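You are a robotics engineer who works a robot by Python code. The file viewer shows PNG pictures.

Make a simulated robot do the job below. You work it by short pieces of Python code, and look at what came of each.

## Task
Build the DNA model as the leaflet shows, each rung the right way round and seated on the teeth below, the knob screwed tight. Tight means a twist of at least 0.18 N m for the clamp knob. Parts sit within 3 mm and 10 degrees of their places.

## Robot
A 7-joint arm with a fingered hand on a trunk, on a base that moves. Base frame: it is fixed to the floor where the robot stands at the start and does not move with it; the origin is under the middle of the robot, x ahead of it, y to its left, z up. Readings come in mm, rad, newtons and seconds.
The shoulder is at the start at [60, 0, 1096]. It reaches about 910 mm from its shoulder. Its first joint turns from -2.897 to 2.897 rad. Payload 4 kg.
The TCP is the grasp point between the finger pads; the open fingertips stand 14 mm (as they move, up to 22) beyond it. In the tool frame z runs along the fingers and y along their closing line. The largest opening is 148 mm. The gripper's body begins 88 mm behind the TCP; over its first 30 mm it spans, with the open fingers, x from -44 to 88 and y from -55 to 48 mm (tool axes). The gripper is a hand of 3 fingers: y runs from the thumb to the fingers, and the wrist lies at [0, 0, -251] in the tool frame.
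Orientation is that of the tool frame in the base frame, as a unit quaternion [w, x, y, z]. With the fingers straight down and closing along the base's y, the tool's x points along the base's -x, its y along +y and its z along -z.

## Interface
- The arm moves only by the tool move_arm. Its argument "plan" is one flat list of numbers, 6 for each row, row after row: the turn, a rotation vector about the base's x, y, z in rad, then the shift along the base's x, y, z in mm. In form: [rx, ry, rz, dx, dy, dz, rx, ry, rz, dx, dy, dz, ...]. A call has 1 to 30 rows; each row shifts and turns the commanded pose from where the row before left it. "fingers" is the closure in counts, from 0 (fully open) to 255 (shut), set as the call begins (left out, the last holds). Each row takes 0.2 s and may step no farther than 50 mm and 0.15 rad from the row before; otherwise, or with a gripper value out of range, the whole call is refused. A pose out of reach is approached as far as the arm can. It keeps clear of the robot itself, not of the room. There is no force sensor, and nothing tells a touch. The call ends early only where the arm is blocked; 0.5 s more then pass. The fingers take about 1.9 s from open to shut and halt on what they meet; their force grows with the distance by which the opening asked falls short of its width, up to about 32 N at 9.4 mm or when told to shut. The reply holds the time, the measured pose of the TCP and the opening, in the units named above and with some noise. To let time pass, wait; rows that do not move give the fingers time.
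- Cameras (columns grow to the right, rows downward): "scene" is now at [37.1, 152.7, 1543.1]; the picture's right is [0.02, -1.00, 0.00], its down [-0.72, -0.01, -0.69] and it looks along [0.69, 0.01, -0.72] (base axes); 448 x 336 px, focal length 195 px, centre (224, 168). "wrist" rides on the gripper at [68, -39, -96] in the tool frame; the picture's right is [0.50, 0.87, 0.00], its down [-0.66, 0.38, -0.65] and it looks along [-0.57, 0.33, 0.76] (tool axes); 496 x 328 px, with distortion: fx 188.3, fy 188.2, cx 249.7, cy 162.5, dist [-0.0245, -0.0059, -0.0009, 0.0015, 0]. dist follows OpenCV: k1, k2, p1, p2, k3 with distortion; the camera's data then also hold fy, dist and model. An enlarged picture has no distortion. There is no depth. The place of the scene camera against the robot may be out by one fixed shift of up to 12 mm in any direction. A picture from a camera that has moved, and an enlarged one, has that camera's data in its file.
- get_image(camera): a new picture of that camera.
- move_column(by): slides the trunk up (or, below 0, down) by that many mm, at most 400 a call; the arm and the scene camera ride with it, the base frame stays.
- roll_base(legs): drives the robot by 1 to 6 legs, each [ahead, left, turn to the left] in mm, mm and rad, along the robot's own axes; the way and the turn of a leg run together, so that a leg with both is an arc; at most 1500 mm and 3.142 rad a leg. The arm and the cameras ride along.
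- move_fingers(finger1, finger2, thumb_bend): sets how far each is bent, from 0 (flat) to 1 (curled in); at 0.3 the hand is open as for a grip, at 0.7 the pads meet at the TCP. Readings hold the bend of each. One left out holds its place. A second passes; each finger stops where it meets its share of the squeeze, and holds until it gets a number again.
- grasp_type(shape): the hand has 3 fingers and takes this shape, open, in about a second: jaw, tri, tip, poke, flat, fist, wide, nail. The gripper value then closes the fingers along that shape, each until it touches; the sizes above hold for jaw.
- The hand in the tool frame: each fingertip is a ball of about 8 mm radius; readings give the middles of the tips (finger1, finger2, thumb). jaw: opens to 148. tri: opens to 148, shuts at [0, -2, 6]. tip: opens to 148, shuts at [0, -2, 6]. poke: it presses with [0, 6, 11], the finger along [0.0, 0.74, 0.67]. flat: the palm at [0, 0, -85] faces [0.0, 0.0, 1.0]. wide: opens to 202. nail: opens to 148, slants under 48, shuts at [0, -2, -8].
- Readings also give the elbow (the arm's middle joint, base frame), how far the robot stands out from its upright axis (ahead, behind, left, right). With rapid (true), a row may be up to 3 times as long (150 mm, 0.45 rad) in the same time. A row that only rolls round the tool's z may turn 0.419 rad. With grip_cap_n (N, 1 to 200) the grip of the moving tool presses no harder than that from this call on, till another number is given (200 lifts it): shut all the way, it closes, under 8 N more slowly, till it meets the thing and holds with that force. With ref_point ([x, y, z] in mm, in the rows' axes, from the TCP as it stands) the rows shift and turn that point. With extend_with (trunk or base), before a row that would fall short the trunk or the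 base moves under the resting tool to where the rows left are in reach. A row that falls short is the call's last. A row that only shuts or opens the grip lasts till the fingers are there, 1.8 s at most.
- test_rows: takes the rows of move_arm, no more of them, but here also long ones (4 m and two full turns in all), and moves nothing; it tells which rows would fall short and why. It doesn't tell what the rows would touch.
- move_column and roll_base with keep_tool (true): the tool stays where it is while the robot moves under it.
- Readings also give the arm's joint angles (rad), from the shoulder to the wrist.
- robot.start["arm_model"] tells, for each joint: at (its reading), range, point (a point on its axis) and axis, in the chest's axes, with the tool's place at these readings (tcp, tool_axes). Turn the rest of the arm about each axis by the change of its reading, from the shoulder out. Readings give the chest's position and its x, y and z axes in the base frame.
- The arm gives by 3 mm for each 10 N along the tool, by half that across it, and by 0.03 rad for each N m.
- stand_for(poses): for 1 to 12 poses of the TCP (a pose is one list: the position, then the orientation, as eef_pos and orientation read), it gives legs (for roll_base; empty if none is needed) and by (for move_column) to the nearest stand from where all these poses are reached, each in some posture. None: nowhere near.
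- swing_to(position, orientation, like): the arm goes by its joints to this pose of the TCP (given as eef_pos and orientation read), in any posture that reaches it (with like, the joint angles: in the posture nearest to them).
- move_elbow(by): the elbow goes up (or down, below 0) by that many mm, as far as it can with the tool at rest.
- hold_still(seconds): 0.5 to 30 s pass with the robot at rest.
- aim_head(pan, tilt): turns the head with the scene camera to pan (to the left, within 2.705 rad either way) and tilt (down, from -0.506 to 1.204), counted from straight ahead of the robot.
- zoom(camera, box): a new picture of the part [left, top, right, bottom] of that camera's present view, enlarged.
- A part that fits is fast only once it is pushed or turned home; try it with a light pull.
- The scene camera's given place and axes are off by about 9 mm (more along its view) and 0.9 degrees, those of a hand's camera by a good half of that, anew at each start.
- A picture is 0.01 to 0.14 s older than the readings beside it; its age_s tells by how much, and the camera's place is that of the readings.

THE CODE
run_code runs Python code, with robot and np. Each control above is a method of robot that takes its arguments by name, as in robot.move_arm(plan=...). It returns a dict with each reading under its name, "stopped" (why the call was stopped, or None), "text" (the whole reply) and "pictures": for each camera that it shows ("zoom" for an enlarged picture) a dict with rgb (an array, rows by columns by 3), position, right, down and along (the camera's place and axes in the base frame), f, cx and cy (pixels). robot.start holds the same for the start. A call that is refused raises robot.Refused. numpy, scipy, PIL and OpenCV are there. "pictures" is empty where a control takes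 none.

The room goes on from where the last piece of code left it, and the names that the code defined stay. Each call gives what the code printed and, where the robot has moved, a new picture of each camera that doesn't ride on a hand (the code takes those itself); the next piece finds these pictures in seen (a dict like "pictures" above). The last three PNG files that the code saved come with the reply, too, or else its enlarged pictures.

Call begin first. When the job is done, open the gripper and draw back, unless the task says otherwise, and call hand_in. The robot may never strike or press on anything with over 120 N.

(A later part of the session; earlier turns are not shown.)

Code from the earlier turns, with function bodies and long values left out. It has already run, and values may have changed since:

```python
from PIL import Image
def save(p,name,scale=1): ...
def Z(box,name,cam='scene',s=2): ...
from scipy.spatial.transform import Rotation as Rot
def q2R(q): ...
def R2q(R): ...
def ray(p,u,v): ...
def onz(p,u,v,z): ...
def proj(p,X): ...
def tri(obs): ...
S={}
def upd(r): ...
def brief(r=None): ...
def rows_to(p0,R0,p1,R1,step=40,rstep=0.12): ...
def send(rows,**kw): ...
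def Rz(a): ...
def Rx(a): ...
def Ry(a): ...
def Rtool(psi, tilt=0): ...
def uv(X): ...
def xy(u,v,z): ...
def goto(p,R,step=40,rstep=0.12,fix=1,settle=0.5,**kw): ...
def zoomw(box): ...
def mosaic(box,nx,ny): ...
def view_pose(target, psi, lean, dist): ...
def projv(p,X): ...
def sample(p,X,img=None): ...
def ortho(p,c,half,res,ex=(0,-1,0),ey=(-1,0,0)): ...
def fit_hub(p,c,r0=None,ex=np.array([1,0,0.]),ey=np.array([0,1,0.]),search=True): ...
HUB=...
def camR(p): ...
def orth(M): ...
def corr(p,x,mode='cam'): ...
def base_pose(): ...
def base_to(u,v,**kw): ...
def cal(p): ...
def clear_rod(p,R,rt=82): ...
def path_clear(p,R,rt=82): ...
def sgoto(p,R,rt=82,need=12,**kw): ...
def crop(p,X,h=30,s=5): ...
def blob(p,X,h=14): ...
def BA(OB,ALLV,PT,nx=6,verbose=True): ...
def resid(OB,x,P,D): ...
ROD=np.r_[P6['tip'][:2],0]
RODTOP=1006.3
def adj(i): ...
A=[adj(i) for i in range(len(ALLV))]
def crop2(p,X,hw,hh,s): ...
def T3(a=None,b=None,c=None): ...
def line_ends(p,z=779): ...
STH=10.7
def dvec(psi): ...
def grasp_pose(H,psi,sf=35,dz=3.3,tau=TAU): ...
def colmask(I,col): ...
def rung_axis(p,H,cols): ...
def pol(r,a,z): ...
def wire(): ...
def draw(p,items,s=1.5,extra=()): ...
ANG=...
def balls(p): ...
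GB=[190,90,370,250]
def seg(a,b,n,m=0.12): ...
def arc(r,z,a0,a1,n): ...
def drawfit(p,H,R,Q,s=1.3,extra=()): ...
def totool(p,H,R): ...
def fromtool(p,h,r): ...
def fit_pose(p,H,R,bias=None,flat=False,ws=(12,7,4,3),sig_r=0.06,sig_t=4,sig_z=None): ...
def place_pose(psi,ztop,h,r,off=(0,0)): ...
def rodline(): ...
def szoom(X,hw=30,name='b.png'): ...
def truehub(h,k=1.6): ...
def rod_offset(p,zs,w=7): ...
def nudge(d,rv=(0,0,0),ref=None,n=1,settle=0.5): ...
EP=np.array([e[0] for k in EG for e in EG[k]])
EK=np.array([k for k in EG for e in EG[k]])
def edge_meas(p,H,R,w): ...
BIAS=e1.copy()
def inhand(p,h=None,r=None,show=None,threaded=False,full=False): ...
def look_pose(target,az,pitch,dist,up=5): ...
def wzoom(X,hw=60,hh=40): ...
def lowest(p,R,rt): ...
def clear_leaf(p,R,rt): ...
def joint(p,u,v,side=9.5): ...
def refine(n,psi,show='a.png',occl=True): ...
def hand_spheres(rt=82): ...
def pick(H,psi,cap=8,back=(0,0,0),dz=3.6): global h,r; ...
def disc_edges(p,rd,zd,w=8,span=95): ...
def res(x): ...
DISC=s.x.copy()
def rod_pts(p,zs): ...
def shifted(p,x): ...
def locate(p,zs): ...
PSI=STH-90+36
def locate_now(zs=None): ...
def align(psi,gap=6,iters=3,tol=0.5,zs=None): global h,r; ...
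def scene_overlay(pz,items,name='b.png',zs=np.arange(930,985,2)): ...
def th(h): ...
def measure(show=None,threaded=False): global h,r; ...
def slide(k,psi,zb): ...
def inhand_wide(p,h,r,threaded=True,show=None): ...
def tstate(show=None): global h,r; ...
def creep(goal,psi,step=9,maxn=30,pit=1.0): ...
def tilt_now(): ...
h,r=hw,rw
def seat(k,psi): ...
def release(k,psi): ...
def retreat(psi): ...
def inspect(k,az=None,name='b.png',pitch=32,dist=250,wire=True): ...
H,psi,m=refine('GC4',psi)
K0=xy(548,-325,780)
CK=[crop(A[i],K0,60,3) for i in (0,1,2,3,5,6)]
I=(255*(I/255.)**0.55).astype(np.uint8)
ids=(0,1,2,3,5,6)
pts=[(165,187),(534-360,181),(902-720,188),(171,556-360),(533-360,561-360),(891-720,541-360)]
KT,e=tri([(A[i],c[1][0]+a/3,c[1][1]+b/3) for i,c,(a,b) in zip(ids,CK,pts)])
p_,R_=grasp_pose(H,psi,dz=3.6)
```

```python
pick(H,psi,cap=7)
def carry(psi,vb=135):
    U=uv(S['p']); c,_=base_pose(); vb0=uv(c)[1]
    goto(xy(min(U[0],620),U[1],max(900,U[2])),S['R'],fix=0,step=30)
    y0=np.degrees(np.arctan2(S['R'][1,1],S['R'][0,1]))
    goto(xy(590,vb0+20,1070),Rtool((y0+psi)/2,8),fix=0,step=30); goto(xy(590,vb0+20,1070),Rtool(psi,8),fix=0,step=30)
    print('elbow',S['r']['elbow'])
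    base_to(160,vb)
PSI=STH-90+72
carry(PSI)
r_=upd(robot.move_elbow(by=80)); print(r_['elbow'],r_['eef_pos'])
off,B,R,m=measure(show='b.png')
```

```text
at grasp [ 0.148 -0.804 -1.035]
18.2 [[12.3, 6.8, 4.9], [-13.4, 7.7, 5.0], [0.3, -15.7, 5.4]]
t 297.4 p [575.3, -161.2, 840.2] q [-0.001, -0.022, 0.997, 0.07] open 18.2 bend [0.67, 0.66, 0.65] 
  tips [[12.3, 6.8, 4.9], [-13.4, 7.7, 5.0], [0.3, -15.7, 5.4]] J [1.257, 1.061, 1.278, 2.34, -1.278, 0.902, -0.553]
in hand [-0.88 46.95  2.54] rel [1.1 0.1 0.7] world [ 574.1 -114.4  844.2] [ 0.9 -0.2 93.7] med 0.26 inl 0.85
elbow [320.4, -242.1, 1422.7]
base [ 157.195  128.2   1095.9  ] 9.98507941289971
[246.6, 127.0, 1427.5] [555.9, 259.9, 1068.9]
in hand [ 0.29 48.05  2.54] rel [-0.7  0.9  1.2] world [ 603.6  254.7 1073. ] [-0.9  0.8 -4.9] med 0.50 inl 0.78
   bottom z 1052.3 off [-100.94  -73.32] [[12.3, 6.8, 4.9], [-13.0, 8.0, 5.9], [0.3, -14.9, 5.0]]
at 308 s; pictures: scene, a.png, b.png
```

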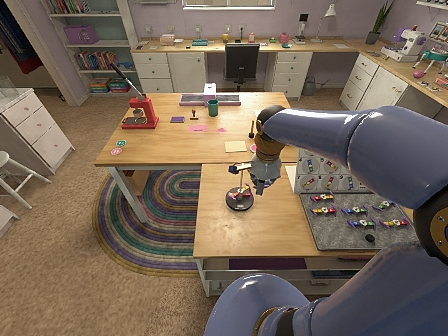

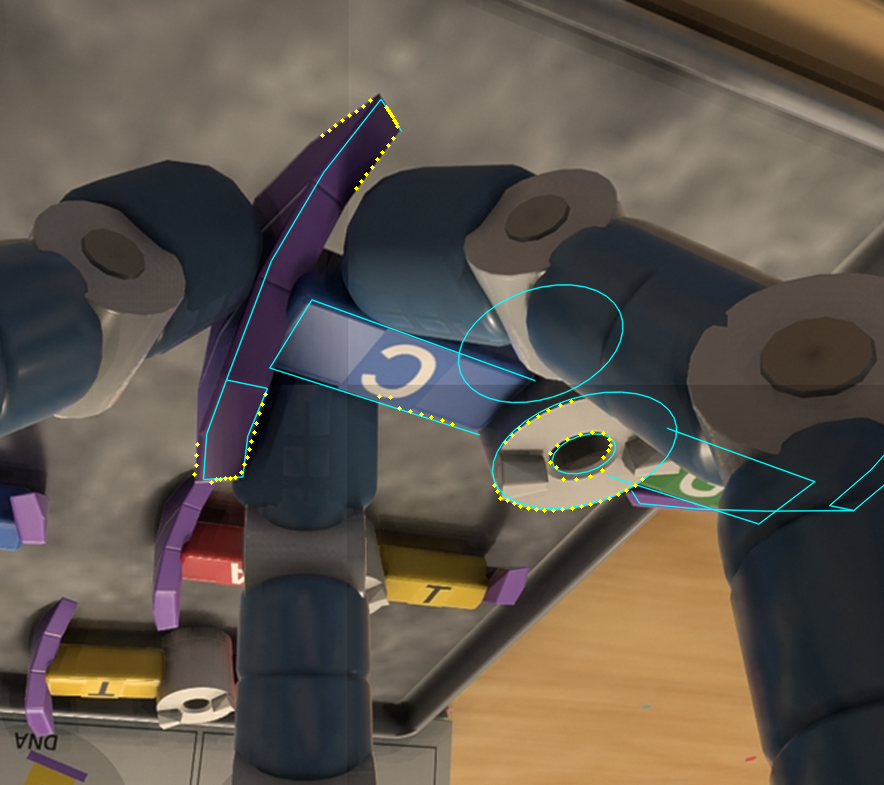

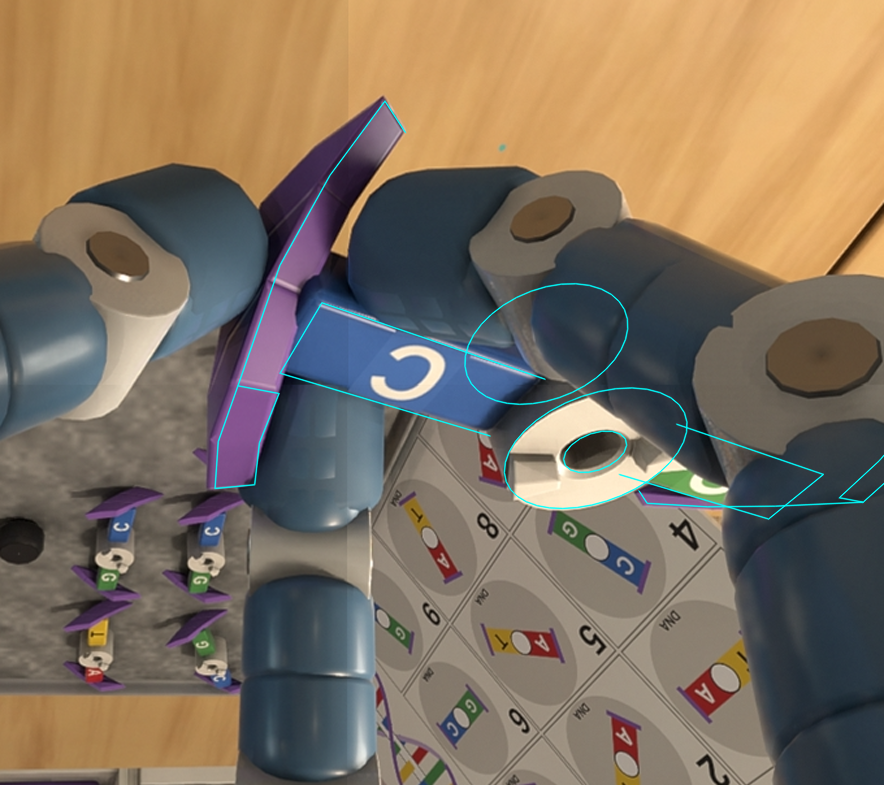

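```python
def align(psi,gap=6,iters=3,tol=0.5,zs=None,pit=0.6,name='a.png'):
    global h,r
    for it in range(iters):
        md,x=locate_now(zs); m=cal(mosaic(GB,2,2)); m=shifted(m,x); h,r=inhand(m,h,r); H,R=fromtool(m,th(h),r); B=H-22*R[:,2]
        d=np.r_[ROD[:2],RODTOP+gap]-B; rv=Rot.from_matrix(Rz(np.radians(psi))@Ry(np.radians(pit))@R.T).as_rotvec()
        print('   need',d.round(2),'(tool x,y)',(S['R'].T@np.r_[d[:2],0])[:2].round(2),np.degrees(rv).round(1))
        if np.linalg.norm(d[:2])<tol and np.linalg.norm(rv[:2])<0.02 and abs(rv[2])<0.035 and abs(d[2])<2: break
        if it==iters-1: break
        nudge(d,rv*0.8,ref=B-m['tp'],n=int(max(1,np.ceil(np.linalg.norm(d)/6))))
    I=draw(m,[fromtool(m,h,r)],1.0,rodline()); J=draw(shifted(md,x),[],1.3,rodline()+[np.array([pol(DISC[0],a,DISC[1]) for a in range(0,361,5)])+ROD+[DISC[2],DISC[3],0]])
    o=np.zeros((max(I.shape[0],J.shape[0]),I.shape[1]+J.shape[1],3),np.uint8); o[:I.shape[0],:I.shape[1]]=I; o[:J.shape[0],I.shape[1]:]=J; Image.fromarray(o).save(name)
    return B,d
def over_rod(psi):
    p_,R_=place_pose(psi,RODTOP+22+28,th(h),r); sgoto(p_,R_,rt=17,step=30,fix=0)
    p_,R_=place_pose(psi,RODTOP+22+9,th(h),r); sgoto(p_,R_,rt=17,step=10,fix=0,need=4); brief()
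def enter(psi):
    hz=h[2]; nudge([0,0,-11],n=8); B,d=align(psi,gap=-5,iters=1,zs=np.arange(870,945,10))
    if abs(h[2]-hz)>1.5 or d[2]<-2.2: print('NOT IN?'); return False
    nudge([0,0,-9],n=5); B,d=align(psi,gap=-14,iters=1,zs=np.arange(870,935,10))
    if abs(h[2]-hz)>2 or d[2]<-3: print('NOT IN?'); return False
    return True
over_rod(PSI); B,d=align(PSI,iters=4)
if np.linalg.norm(d[:2])<0.8: print(enter(PSI))
pz=szoom(np.r_[ROD[:2],1005],20)
```

```text
t 311.6 p [655.9, 335.6, 1029.4] q [0.048, 0.76, 0.646, 0.053] open 18.0 bend [0.67, 0.66, 0.65] 
  tips [[12.3, 6.8, 4.9], [-13.0, 8.0, 5.9], [0.3, -15.2, 4.9]] J [0.529, 0.583, 1.031, 1.667, -0.649, 1.105, 1.012]
   locate [ 0.24 -0.05 -0.11] [ 0.2 -0.6 -0. ] sd [0.38 0.34 0.46] n 47 9 med 0.12
in hand [-0.39 48.09  2.12] rel [-0.6  0.6  0.7] world [ 703.3  327.4 1034. ] [ 0.4  0.1 -8. ] med 0.48 inl 0.76
   need [ 0.8   0.05 -1.08] (tool x,y) [0.17 0.78] [-0.3  0.5  0.7]
   locate [-0.49 -0.56 -0.31] [-1.   0.9 -0.2] sd [0.4  0.36 0.52] n 42 9 med 0.15
in hand [-0.85 48.26  3.3 ] rel [0.7 2.2 0.5] world [ 704.6  327.3 1032. ] [ 1.   2.1 -7.7] med 0.34 inl 0.74
   need [ 0.3  -0.2   0.93] (tool x,y) [-0.16  0.32] [-1.2 -1.4  0.5]
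   locate [-0.63 -0.51 -0.68] [ 0.8 -0.3 -0.1] sd [0.42 0.36 0.56] n 38 9 med 0.13
in hand [-0.75 48.19  3.18] rel [0.6 2.  0.7] world [ 703.3  328.2 1034.1] [ 0.2  0.5 -7.2] med 0.36 inl 0.79
   need [ 1.   -0.69 -1.16] (tool x,y) [-0.53  1.08] [-0.2  0.1 -0.1]
   locate [-0.45 -0.54 -0.5 ] [ 0.6 -0.4 -0.1] sd [0.42 0.36 0.56] n 38 9 med 0.11
in hand [-0.73 48.15  3.55] rel [0.6 2.5 0.7] world [ 704.6  327.5 1032.4] [ 0.2  1.1 -7.1] med 0.36 inl 0.72
   need [-0.07 -0.01  0.61] (tool x,y) [-0.02 -0.07] [-0.3 -0.5 -0.2]
   locate [ 0.45  0.11 -0.13] [ 0.4 -0.8  0. ] sd [0.38 0.34 0.45] n 44 8 med 0.14
in hand [-0.61 48.12  3.13] rel [0.7 2.  0.9] world [ 704.4  327.3 1021.3] [ 0.3  0.5 -6.9] med 0.38 inl 0.73
   need [-0.03  0.2   0.72] (tool x,y) [ 0.19 -0.06] [-0.3  0.1 -0.3]
   locate [-0.18 -1.06  0.21] [-0.  -1.  -0.2] sd [0.41 0.35 0.55] n 37 7 med 0.16
in hand [ 0.37 47.36  1.03] rel [ 0.3 -0.9  1.9] world [ 703.9  328.  1013.6] [-0.2 -2.3 -5.9] med 0.37 inl 0.73
   need [-0.62 -0.27 -0.67] (tool x,y) [-0.35 -0.56] [ 0.5  2.9 -1.4]
NOT IN?
False
at 320 s; pictures: scene, a.png, b.png
```

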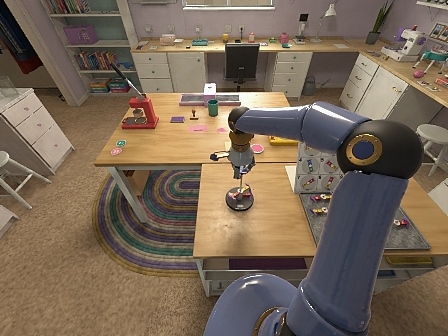

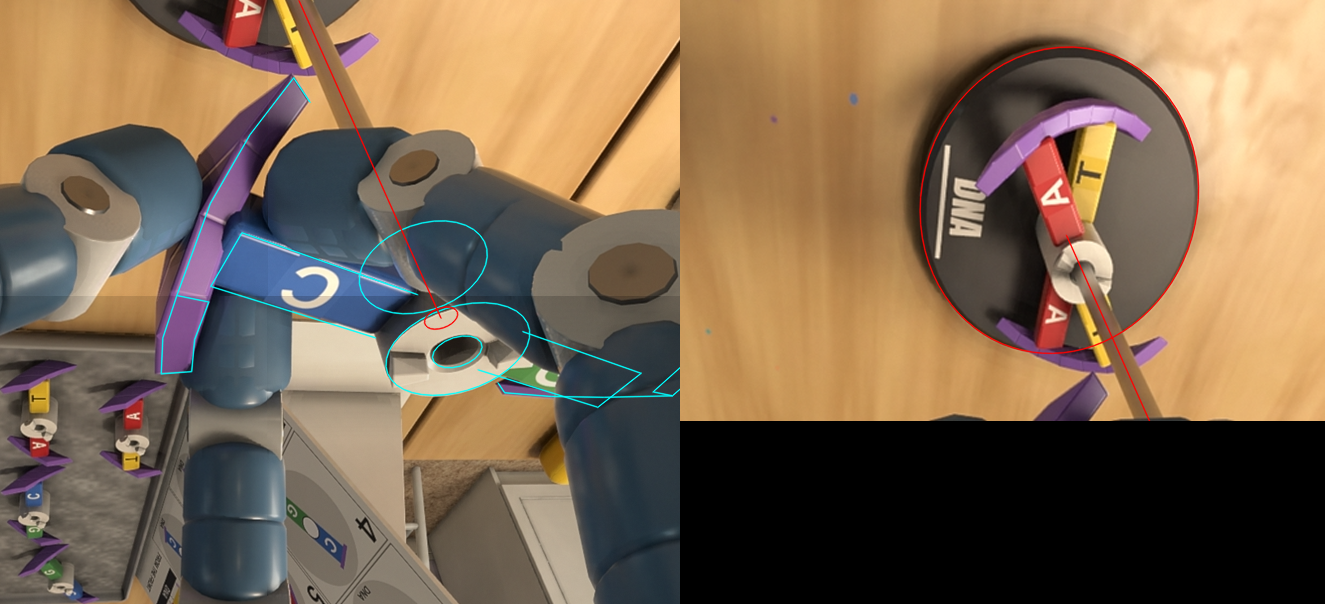

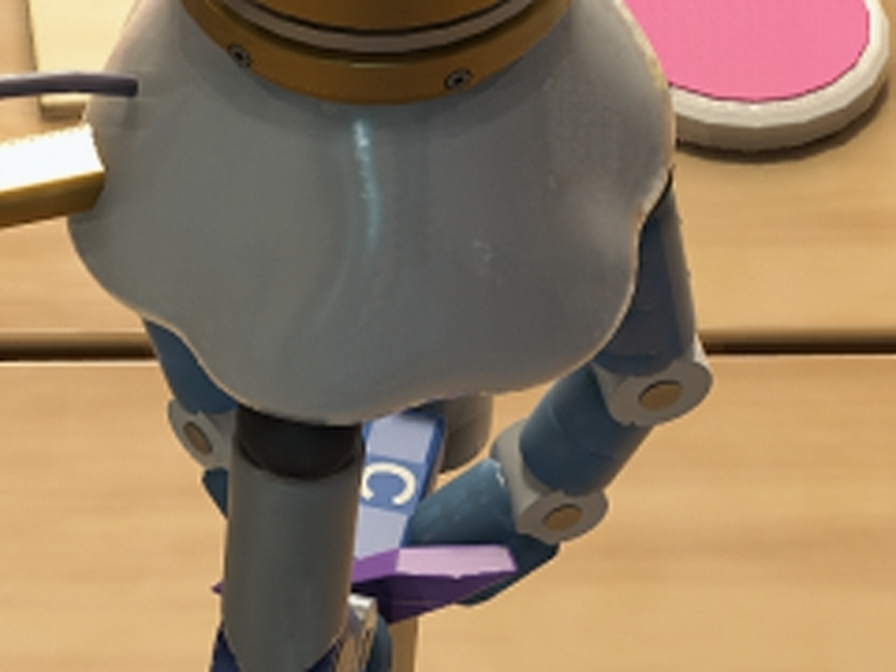

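```python
def tstate(show=None):
    global h,r
    m=cal(mosaic(GB,2,2)); b=BIAS.copy()
    if fromtool(m,th(h),r)[0][2]<RODTOP+4: b[EK=='bore']=np.nan; b[(EK=='rim')&(EP[:,0]>2)&(EP[:,1]<0)]=np.nan
    if h[1]>49.3: b[EK=='topend']=np.nan; b[(EK=='topin')&(EP[:,1]<-14)]=np.nan; b[(EK=='lowin')&(EP[:,1]<18.5)]=np.nan
    best=None
    for pit in (0,-3):
        H,R=fromtool(m,h,r); piv=H-42*R[:,0]-8*R[:,2]; dR=Rot.from_rotvec(np.radians(pit)*R[:,1]).as_matrix(); H=piv+dR@(H-piv); R=dR@R
        H,R,e,Q,sd=fit_pose(m,H,R,bias=b,ws=(16,10,8),sig_t=2,sig_r=0.03); e=e-b; sc=np.mean(np.abs(e[np.isfinite(e)])<1.2)
        if best is None or sc>best[0]: best=(sc,H,R,Q)
    sc,H,R,Q=best; h,r=totool(m,H,R); Ht=fromtool(m,th(h),r)[0]; e=Rot.from_matrix(R).as_euler('xyz',degrees=True)
    if show: Image.fromarray(drawfit(m,H,R,Q)).save(show)
    return Ht,R,e,sc
def creep(goal,psi,step=8,maxn=30):
    Ht,R,e,sc=tstate(); hf=h.copy(); nb=0
    for i in range(maxn):
        zb=Ht[2]-22
        if zb-goal<1.5: break
        dz=-min(step,zb-goal); rv=np.zeros(3)
        if e[1]<-0.8 and tilt_now()>6.0: rv+=np.radians(0.8)*R[:,1]
        if e[1]>2.2: rv+=np.radians(-0.7)*R[:,1]
        if abs(e[0])>1.8: rv+=np.radians(-0.3*e[0])*R[:,0]
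        dh=h-hf; lat=S['R']@np.r_[0.6*dh[:2],0]; lat[2]=0
        if np.linalg.norm(lat)<0.25: lat*=0
        else: hf[:2]+=0.5*dh[:2]
        up=1.5 if e[1]<-1.8 else 0
        z0=Ht[2]; rows=([list(rv)+[lat[0],lat[1],up],[0]*6] if rv.any() or lat.any() or up else [])+[[0,0,0,0,0,(dz-up)/3]]*3
        r_=send(rows,ref_point=[float(x) for x in (np.r_[ROD[:2],Ht[2]-11]-S['p'])]); upd(robot.hold_still(seconds=0.5))
        Ht,R,e,sc=tstate('a.png'); lag=Ht[2]-(z0+dz)
        print('zb %.1f lag %.1f h %s rpy %s off %s inl %.2f tilt %.1f lat %s'%(Ht[2]-22,lag,h.round(1),e.round(1),(S['R'].T@np.r_[(Ht-ROD)[:2],0])[:2].round(1),sc,tilt_now(),(S['R'].T@lat)[:2].round(1)))
        if r_.get('stopped') or lag>3.2 or e[1]<-3.2: print('BINDING'); return None
    return Ht,e
d=S['R']@np.array([0.9,-0.7,0]); nudge([d[0],d[1],2.0]); Ht,R,e,sc=tstate(); print(Ht-ROD,h,e)
res_=creep(834+7,PSI,maxn=8)
```

```text
[  -1.333    2.142 1017.939] [-0.385 47.614  0.42 ] [-0.142 -3.295 -6.839]
zb 988.5 lag 0.5 h [-1.4 47.5  0.7] rpy [-0.  -2.8 -7.8] off [ 0.1 -0.4] inl 0.83 tilt 8.6 lat [0. 0.]
zb 979.7 lag -0.8 h [-0.1 47.5  1.2] rpy [-0.6  1.  -8.8] off [ 0.3 -1.4] inl 0.70 tilt 7.6 lat [-0.6 -0. ]
zb 971.2 lag -0.6 h [-0.3 47.5  1.4] rpy [-0.8  1.3 -8.6] off [ 1.  -1.1] inl 0.64 tilt 7.5 lat [ 0.5 -0. ]
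zb 963.4 lag 0.3 h [-0.4 48.   1.7] rpy [-0.2  0.1 -6.8] off [1.6 0.3] inl 0.76 tilt 7.4 lat [0. 0.]
zb 955.1 lag -0.3 h [-0.2 48.   1.6] rpy [ 0.  -0.4 -6.4] off [1.6 0.1] inl 0.73 tilt 7.6 lat [0.  0.3]
zb 945.1 lag -2.0 h [-0.2 47.8  1.5] rpy [-0.4 -0.3 -6.5] off [1.8 0.8] inl 0.77 tilt 7.5 lat [0. 0.]
zb 938.2 lag 1.1 h [-0.1 48.1  2. ] rpy [-0.6  0.  -6.3] off [0.8 0.1] inl 0.79 tilt 7.4 lat [0. 0.]
zb 930.4 lag 0.2 h [-1.5 47.8  1.6] rpy [ 0.2 -0.8 -7.4] off [0.7 0.7] inl 0.83 tilt 7.6 lat [0.2 0.2]
at 334 s; pictures: scene, a.png
```

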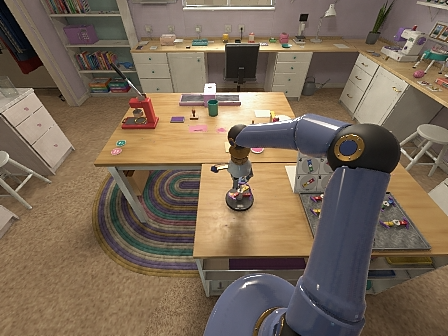

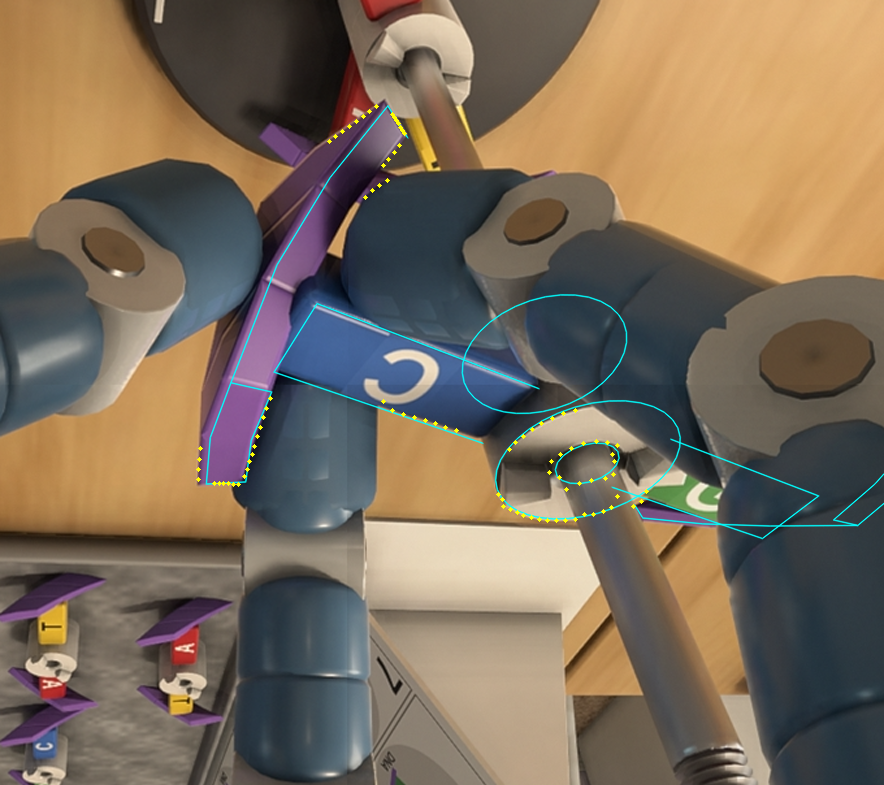

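```python
res_=creep(834+7,PSI,maxn=14)
if res_ is not None and res_[0][2]-22<834+9:
    g=seat(3,PSI)
    if g<2.5: release(3,PSI)
```

```text
zb 924.0 lag 1.6 h [-1.1 47.8  0.8] rpy [-0.1 -0.5 -7.1] off [0.1 0.5] inl 0.88 tilt 6.6 lat [0. 0.]
zb 915.2 lag -0.8 h [-1.  48.   1.4] rpy [ 0.1 -0.1 -7. ] off [ 0.1 -0. ] inl 0.92 tilt 6.7 lat [0. 0.]
zb 905.0 lag -2.2 h [-0.1 48.3  2.1] rpy [-0.5  0.7 -6.2] off [1.3 0.7] inl 0.88 tilt 6.7 lat [0. 0.]
zb 897.2 lag 0.2 h [-1.2 48.3  1.9] rpy [ 0.4  0.3 -7.3] off [-0.3 -0.3] inl 0.88 tilt 6.7 lat [0.8 0.3]
zb 891.6 lag 2.4 h [-2.4 47.6  1.1] rpy [-0.7 -0.6 -9.1] off [1.4 0.3] inl 0.92 tilt 6.7 lat [-0.3  0.1]
zb 881.0 lag -2.6 h [-0.5 47.9  1.6] rpy [-0.2  0.5 -7. ] off [0.6 1.7] inl 0.89 tilt 6.4 lat [-0.9 -0.3]
zb 873.9 lag 1.0 h [-0.5 47.9  1.3] rpy [-1.  -0.2 -7. ] off [-0.1  0.1] inl 0.94 tilt 6.7 lat [0.7 0. ]
zb 866.4 lag 0.5 h [-1.8 47.9  1.4] rpy [-0.7 -0.3 -8.3] off [0.5 0.6] inl 0.92 tilt 6.7 lat [0.4 0. ]
zb 858.5 lag 0.1 h [-1.5 47.9  1.4] rpy [-0.6 -0.4 -8. ] off [1.1 1.1] inl 0.92 tilt 6.7 lat [-0.6 -0. ]
zb 849.1 lag -1.4 h [-1.4 48.2  2.6] rpy [-0.8  1.3 -7.9] off [1.1 0.7] inl 0.92 tilt 6.6 lat [0. 0.]
zb 841.1 lag 0.0 h [-0.9 47.9  1.6] rpy [-0.3  0.1 -7.1] off [0.4 0.2] inl 0.80 tilt 6.7 lat [0. 0.]
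zb 841.1551622675264 [-0.378  0.033 -7.168]
zb 836.4321334405404 seat 834 [ 0.112 -1.208 -7.939] [-1.384 47.409  0.263]
35.7 [[21.6, 11.9, 6.4], [-22.4, 12.6, 5.8], [-0.3, -24.9, 4.5]]
at 358 s; pictures: scene, a.png
```

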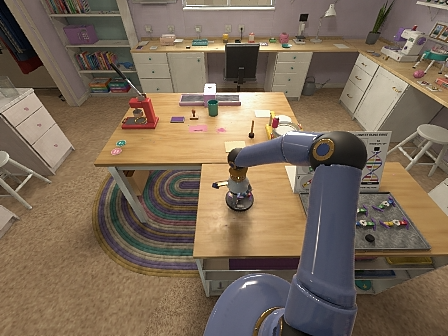

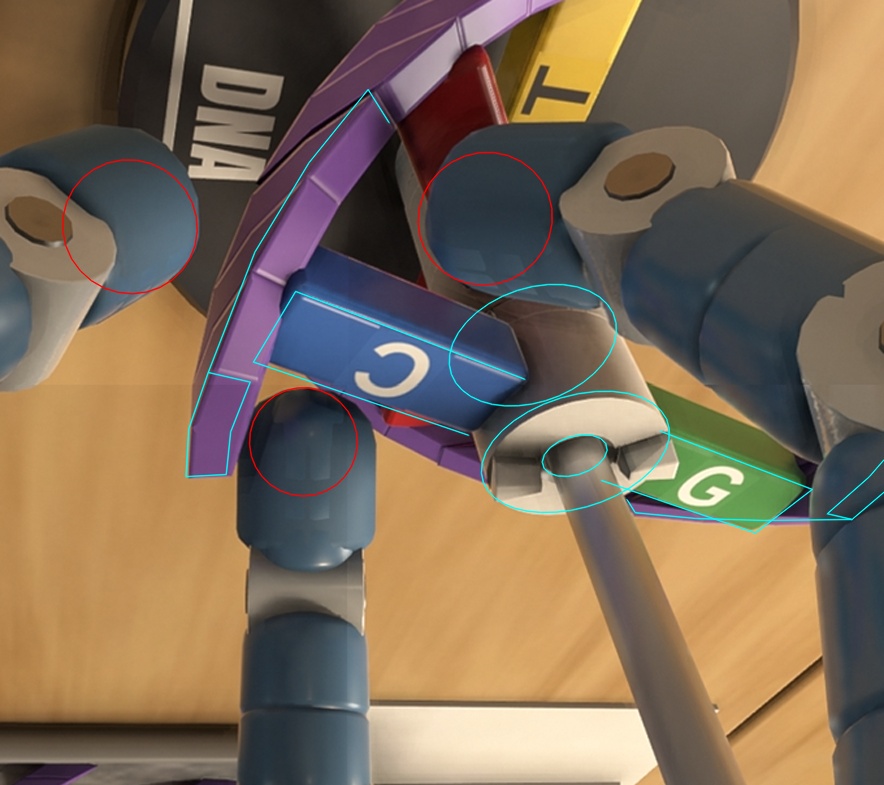

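```python
retreat(PSI)
m=inspect(3,az=STH+15,name='a.png',pitch=28); save(dict(rgb=m['rgb'][::-1,::-1].copy()),'b.png',2); brief()
```

```text
t 366.0 p [604.6, 284.0, 944.2] q [0.339, 0.035, 0.923, 0.18] open 35.7 bend [0.61, 0.61, 0.6] 
  tips [[21.6, 11.9, 6.4], [-20.9, 12.9, 6.3], [-0.3, -24.9, 4.5]] J [1.059, 0.524, 1.152, 2.56, -2.74, 0.456, 1.234]
at 366 s; pictures: scene, a.png, b.png
```

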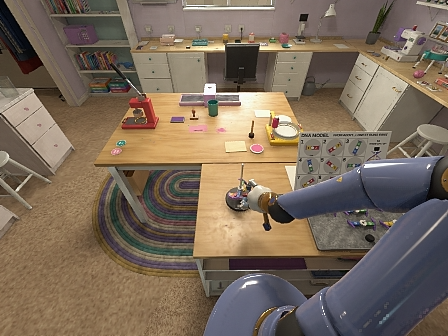

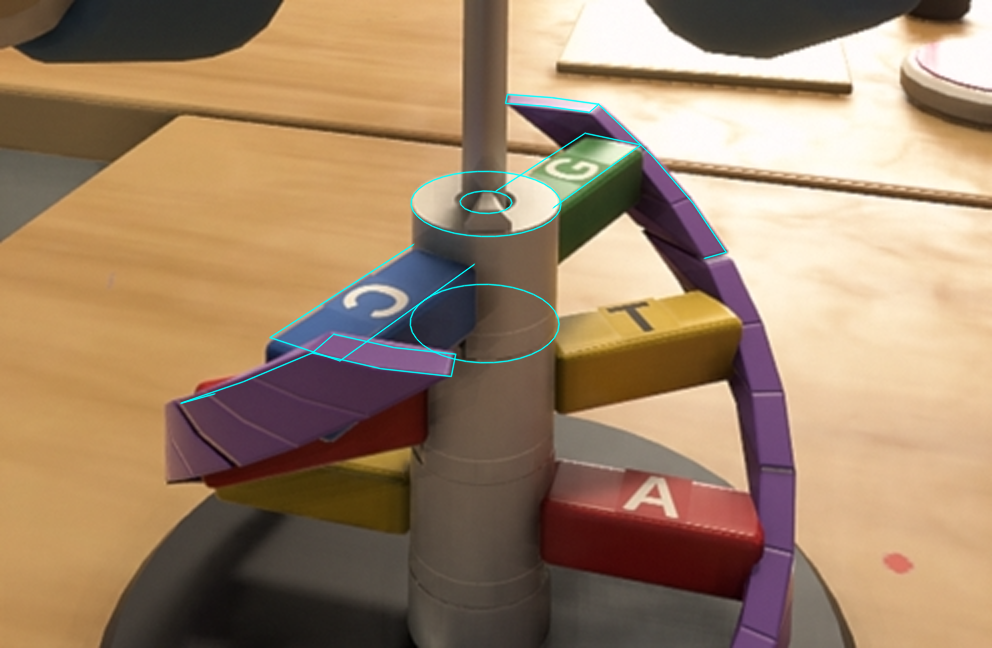

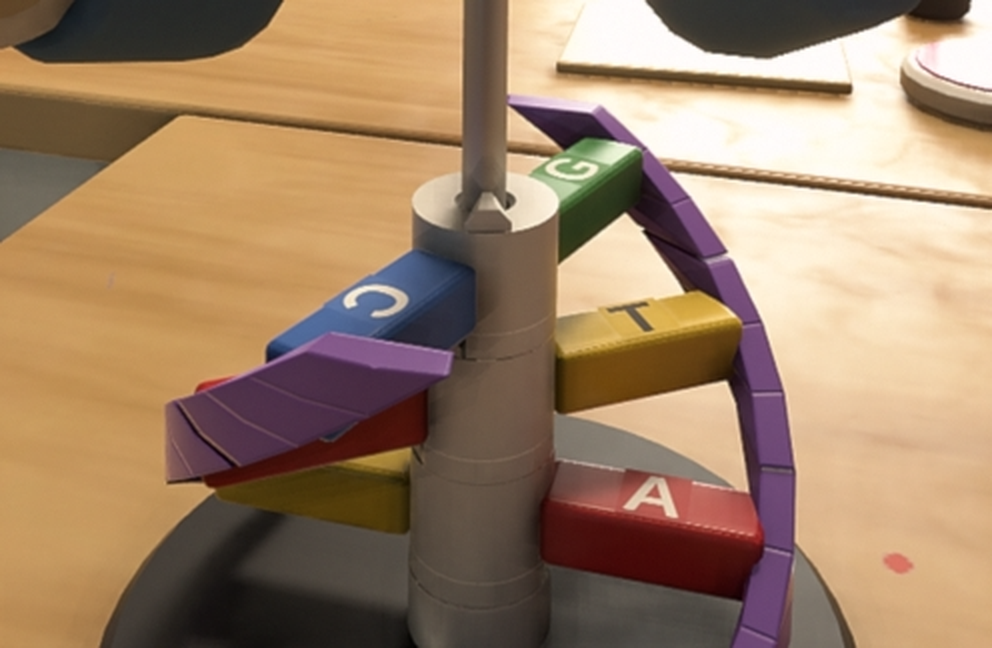

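```python
sgoto(xy(600,170,950),Rtool(60,0),rt=25,fix=0); brief()
goto(xy(590,130,950),Rtool(0,4),fix=0); brief(); print(S['r']['elbow'])
base_to(160,-380)
psi=ANG['GC1']; p_,R_=grasp_pose(HUB['GC1'],psi); print(uv(p_),clear_leaf(p_,R_,25))
goto(p_+[0,0,100],R_,fix=0); goto(p_+[0,0,24],R_,step=20,fix=0); brief(); print(S['r']['elbow'])
H,psi,m=refine('GC1',psi)
```

```text
t 369.1 p [560.4, 277.0, 949.9] q [0.0, 0.257, 0.966, 0.0] open 35.8 bend [0.61, 0.61, 0.6] 
  tips [[21.6, 11.9, 6.4], [-22.7, 12.7, 5.8], [-0.3, -24.9, 4.5]] J [0.81, 0.583, 1.161, 2.066, -0.675, 0.939, -0.155]
t 371.8 p [558.5, 234.9, 949.2] q [0.025, 0.708, 0.706, 0.025] open 35.8 bend [0.61, 0.61, 0.6] 
  tips [[21.6, 11.9, 6.4], [-22.7, 12.7, 5.8], [-0.3, -24.9, 4.5]] J [0.789, 0.358, 0.932, 2.175, -0.466, 0.733, 0.625]
[324.4, 109.8, 1402.5]
base [ 164.051 -395.621 1095.2  ] 11.029006960274938
[ 689.278 -437.55   782.436] (np.float64(52.7102815761974), array([ 36.373,  21.   , -12.   ,  11.5  ]))
t 380.4 p [757.0, -305.5, 807.0] q [0.065, 0.953, 0.294, 0.019] open 35.8 bend [0.61, 0.61, 0.6] 
  tips [[21.6, 11.9, 6.4], [-22.7, 12.7, 5.8], [-0.3, -24.9, 4.5]] J [0.305, 0.782, 0.34, 1.857, -0.693, 0.579, 1.693]
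[555.3, -363.0, 1308.9]
refine [-1.012  0.331 -0.001] yaw -56.15 med 1.10
at 380 s; pictures: scene, a.png
```

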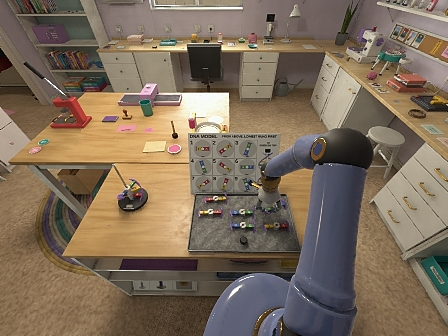

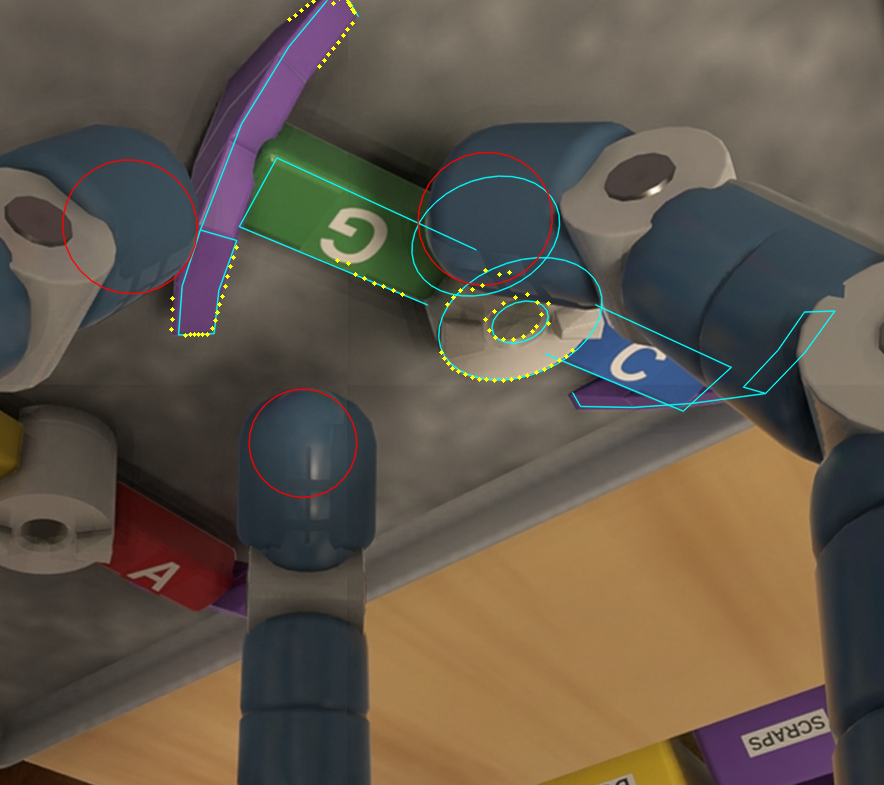

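```python
pick(H,psi,cap=7)
PSI=STH-90+108
carry(PSI); off,B,R,m=measure(show='b.png')
over_rod(PSI); B,d=align(PSI,iters=5,name='c.png')
```

```text
at grasp [-0.448 -2.113  0.465]
14.3 [[12.4, 7.4, 5.5], [-13.7, 7.8, 5.4], [0.1, -13.9, 6.3]]
t 388.4 p [757.9, -304.1, 843.5] q [0.064, 0.955, 0.289, 0.024] open 14.6 bend [0.67, 0.66, 0.66] 
  tips [[12.4, 7.4, 5.5], [-13.7, 8.0, 6.3], [-0.2, -13.1, 5.8]] J [0.335, 0.705, 0.382, 1.873, -0.644, 0.634, 1.658]
in hand [-0.89 48.91  2.58] rel [ 0.7 -0.5  0.3] world [ 784.2 -345.2  847.6] [  1.1  -0.6 -55.5] med 0.26 inl 0.87
elbow [317.6, -335.3, 1431.5]
base [ 157.929  144.235 1095.3  ] 11.29757189497637
in hand [-0.6  49.92  4.66] rel [0.1 1.5 0.8] world [ 592.3  294.5 1073.6] [-0.3  0.8 30.6] med 0.39 inl 0.74
   bottom z 1052.9 off [-112.57  -34.59] [[11.3, 7.0, 5.7], [-13.0, 9.2, 5.8], [0.2, -13.3, 4.8]]
t 402.0 p [659.0, 305.8, 1034.4] q [0.043, 0.517, 0.852, 0.068] open 14.2 bend [0.67, 0.66, 0.66] 
  tips [[11.3, 7.0, 5.7], [-12.9, 7.7, 6.1], [0.2, -13.3, 4.8]] J [0.438, 0.387, 0.606, 1.728, -0.239, 0.939, -0.04]
   locate [-0.18  0.08 -0.61] [-0.7  0.4  0. ] sd [0.52 0.16 0.45] n 23 9 med 0.14
in hand [-0.71 50.07  4.5 ] rel [0.1 1.  0.9] world [ 703.6  328.4 1037.3] [-0.2 -0.5 28.9] med 0.47 inl 0.78
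   need [ 0.81  0.35 -4.37] (tool x,y) [-0.06  0.87] [-0.3  1.  -0.2]
   locate [-0.27  0.17 -0.01] [-1.7  0.6  0.1] sd [0.69 0.18 0.5 ] n 13 9 med 0.22
in hand [-0.69 50.06  4.47] rel [0.1 1.  0.9] world [ 705.6  328.3 1033.3] [ 0.1  0.6 28.3] med 0.48 inl 0.78
   need [-0.77  0.53 -0.31] (tool x,y) [ 0.82 -0.44] [-0.1 -0.   0.4]
   locate [-0.11 -0.4   0.35] [-2.5  0.3 -0.1] sd [0.49 0.16 0.44] n 31 9 med 0.19
in hand [-0.78 50.06  4.38] rel [0.4 0.9 0.9] world [ 705.4  329.2 1032.6] [ 0.4  0.5 28.7] med 0.49 inl 0.77
   need [-0.56 -0.52  0.3 ] (tool x,y) [-0.21 -0.73] [-0.4 -0.2 -0. ]
   locate [0.17 0.5  0.31] [-1.9 -0.1  0.1] sd [0.52 0.16 0.45] n 23 9 med 0.15
in hand [-0.91 49.89  4.24] rel [0.6 0.8 0.8] world [ 703.6  328.8 1032.4] [ 0.1  0.5 28.7] med 0.49 inl 0.76
   need [ 1.15 -0.03  0.55] (tool x,y) [-0.56  1.  ] [-0.1  0.1 -0. ]
   locate [-0.63  0.98 -0.78] [-1.7  1.3  0.3] sd [0.52 0.17 0.46] n 19 9 med 0.16
in hand [-0.92 49.89  4.25] rel [0.6 0.8 0.8] world [ 705.2  329.  1033.2] [ 0.1  0.5 28.8] med 0.50 inl 0.77
   need [-0.33 -0.23 -0.3 ] (tool x,y) [-0.05 -0.4 ] [-0.1  0.  -0.1]
at 406 s; pictures: scene, a.png, b.png, c.png
```

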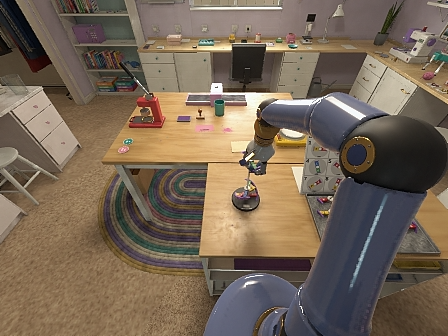

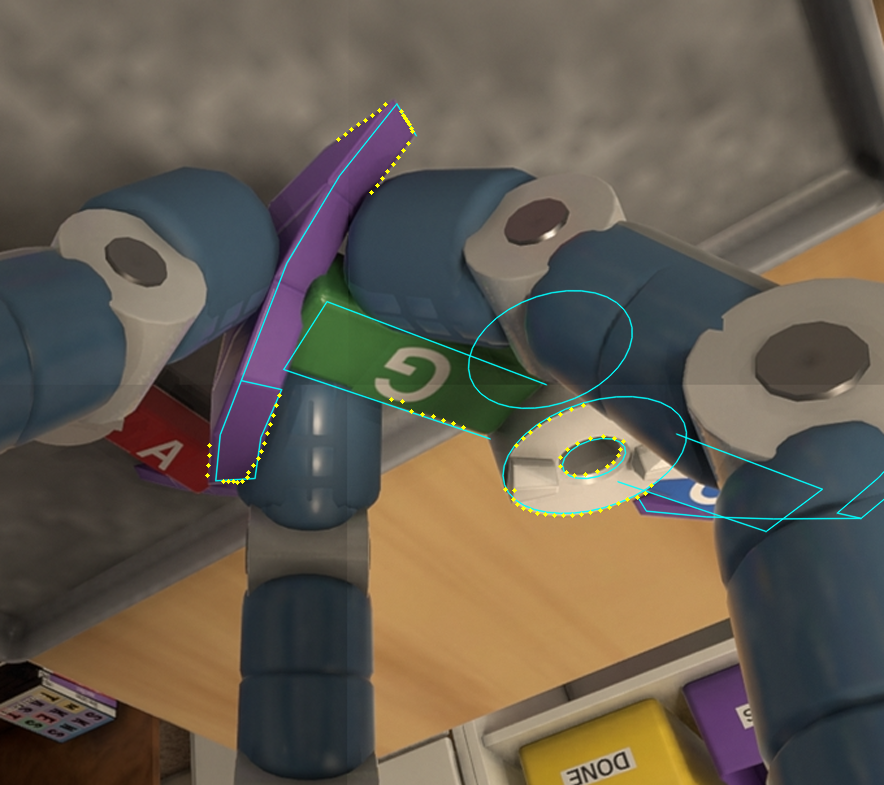

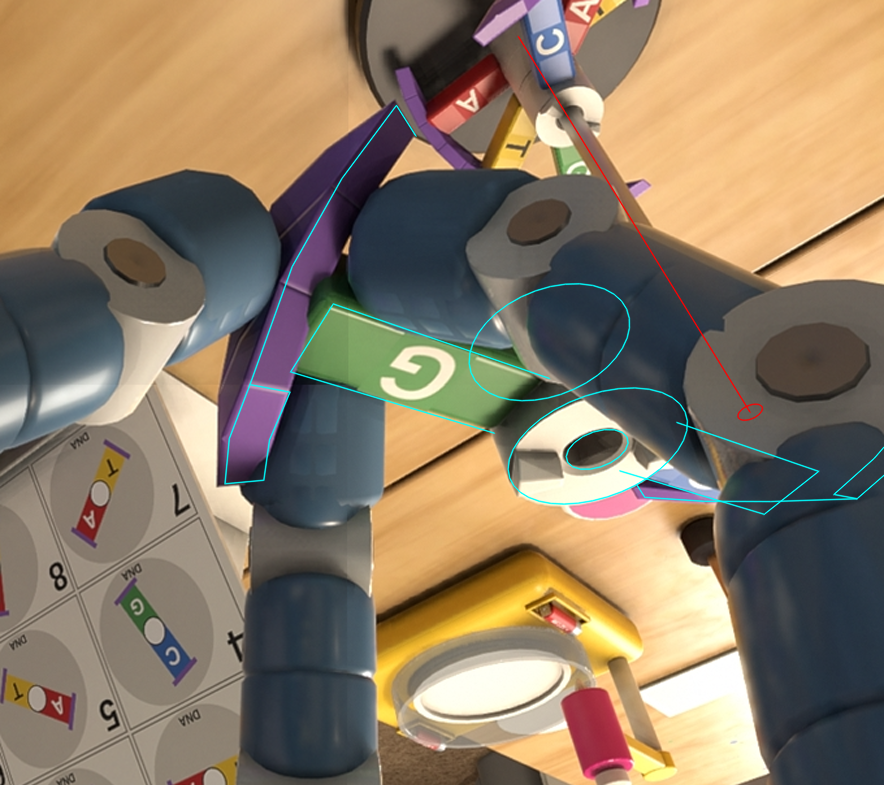

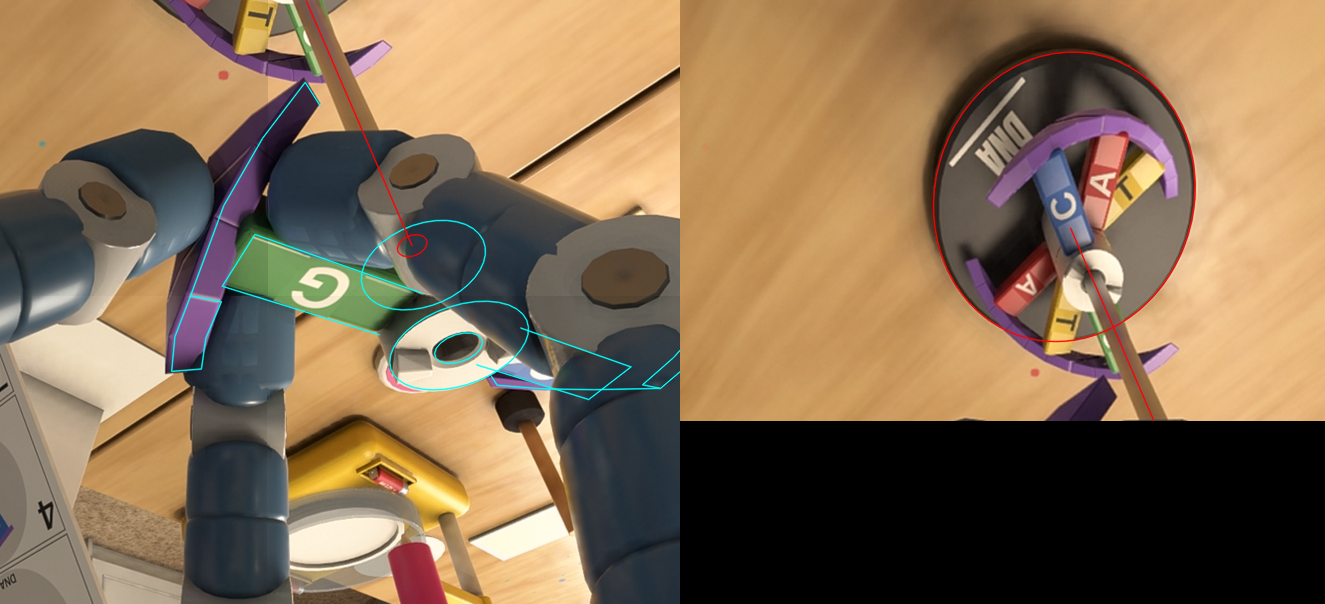

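```python
def enter(psi):
    hz=h[2]; nudge([0,0,-11],n=8); B,d=align(psi,gap=-5,iters=1,zs=np.arange(max(870,790+22*K+10),955,10))
    if abs(h[2]-hz)>1.8 or d[2]<-2.4: print('NOT IN?'); return False
    return True
def down(k,psi):
    res_=creep(790+22*(k-1)+7,psi,maxn=24)
    if res_ is not None and res_[0][2]-22<790+22*(k-1)+9:
        g=seat(k,psi)
        if g<2.8: release(k,psi); return True
    return False
K=4
if enter(PSI): print(down(K,PSI))
```

```text
locate [-0.53  0.78 -0.49] [-1.6  1.1  0.2] sd [0.49 0.16 0.43] n 24 7 med 0.15
in hand [-0.61 49.7   3.35] rel [-0.5 -0.1  0.7] world [ 705.   329.8 1022.8] [-1.  -0.4 28.7] med 0.51 inl 0.74
   need [-0.73 -0.75 -0.86] (tool x,y) [-0.33 -0.98] [0.4 1.4 0. ]
zb 995.5 lag 0.8 h [-1.3 49.7  3.4] rpy [-0.7 -0.6 28. ] off [1.4 1.7] inl 0.84 tilt 8.1 lat [0. 0.]
zb 987.5 lag 0.0 h [-0.5 49.7  3.2] rpy [-1.  -1.2 29. ] off [1.1 0.1] inl 0.80 tilt 8.1 lat [-0.4 -0.1]
zb 979.1 lag -0.4 h [-1.3 50.   3.7] rpy [ 0.2 -0.  28.7] off [1.  0.1] inl 0.84 tilt 7.2 lat [ 0.3 -0. ]
zb 971.6 lag 0.5 h [-1.4 49.8  2.8] rpy [ 0.5 -0.9 28.6] off [1.2 0.5] inl 0.86 tilt 7.2 lat [-0.3  0.2]
zb 961.8 lag -1.8 h [-0.8 50.   3.6] rpy [-0.   0.6 29. ] off [-1.7  1. ] inl 0.82 tilt 6.4 lat [0. 0.]
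zb 954.9 lag 1.1 h [-1.  50.   3.5] rpy [-0.4  0.5 28.6] off [2.1 0.7] inl 0.82 tilt 6.4 lat [0. 0.]
zb 944.0 lag -2.8 h [-1.2 49.9  3. ] rpy [-0.4 -0.  28.4] off [ 1.  -0.3] inl 0.84 tilt 6.4 lat [0. 0.]
zb 940.1 lag 4.1 h [-1.1 49.6  2.1] rpy [ 0.3 -1.2 28.8] off [ 0.1 -0.2] inl 0.88 tilt 6.5 lat [0. 0.]
BINDING
False
at 422 s; pictures: scene, a.png
```

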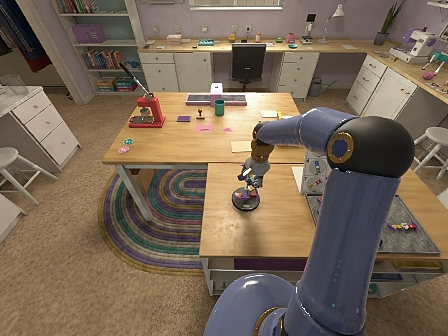

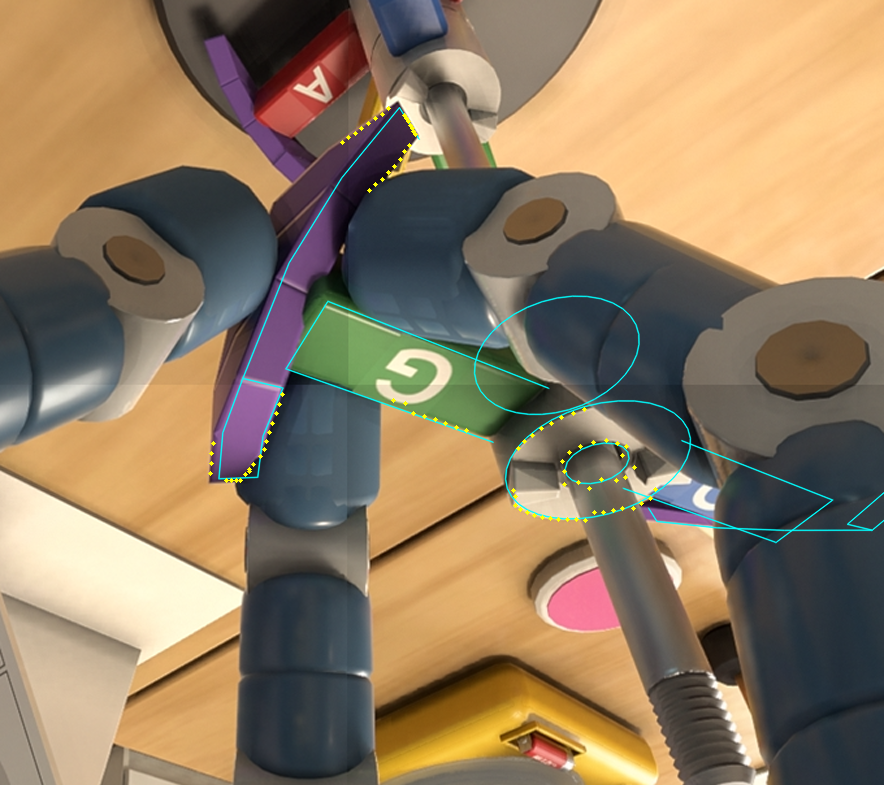

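```python
print(down(K,PSI))
```

```text
zb 930.4 lag -1.8 h [-0.8 49.7  3. ] rpy [-0.3  0.5 28.8] off [1.4 0.5] inl 0.84 tilt 5.8 lat [0. 0.]
zb 921.5 lag -0.9 h [-0.6 49.8  2.9] rpy [-0.5  0.5 29. ] off [0.9 0.5] inl 0.84 tilt 5.8 lat [0. 0.]
zb 914.6 lag 1.1 h [-1.2 49.7  1.8] rpy [-0.5 -0.7 28.2] off [1.1 1.2] inl 0.86 tilt 5.8 lat [0.3 0.1]
zb 906.1 lag -0.5 h [-1.4 49.9  2.6] rpy [-0.3  0.1 28.1] off [-0.1  1.4] inl 0.86 tilt 5.8 lat [0. 0.]
zb 899.8 lag 1.7 h [-0.9 49.6  1.4] rpy [-0.4 -1.2 28.6] off [0.2 1.4] inl 0.88 tilt 5.8 lat [-0.3  0.1]
zb 891.9 lag 0.1 h [-1.3 49.6  1.3] rpy [-0.1 -1.3 28.1] off [0.1 0.9] inl 0.90 tilt 5.7 lat [0. 0.]
zb 882.0 lag -1.9 h [-1.3 49.9  2.4] rpy [ 0.1 -0.1 28.3] off [0.1 2.3] inl 0.92 tilt 5.7 lat [0. 0.]
zb 875.0 lag 1.0 h [-1.1 49.9  2.4] rpy [ 0.3 -0.1 28.7] off [0.4 0.5] inl 0.92 tilt 5.7 lat [0. 0.]
zb 865.9 lag -1.1 h [-1.6 49.7  2. ] rpy [ 0.3 -0.2 27.8] off [1.3 0.2] inl 0.84 tilt 5.7 lat [0. 0.]
zb 863.5 lag 0.5 h [-0.5 49.2  1.3] rpy [-0.  -0.7 28.8] off [1.1 0.6] inl 0.86 tilt 5.7 lat [-0.3 -0.1]
zb 863.781906165933 [ 0.04  -0.956 28.988]
zb 857.6175427632013 seat 856 [-0.35  -1.293 28.269] [-0.208 48.994  0.353]
34.3 [[22.3, 13.8, 5.8], [-21.8, 13.0, 6.3], [0.2, -25.7, 6.1]]
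True
at 444 s; pictures: scene, a.png
```

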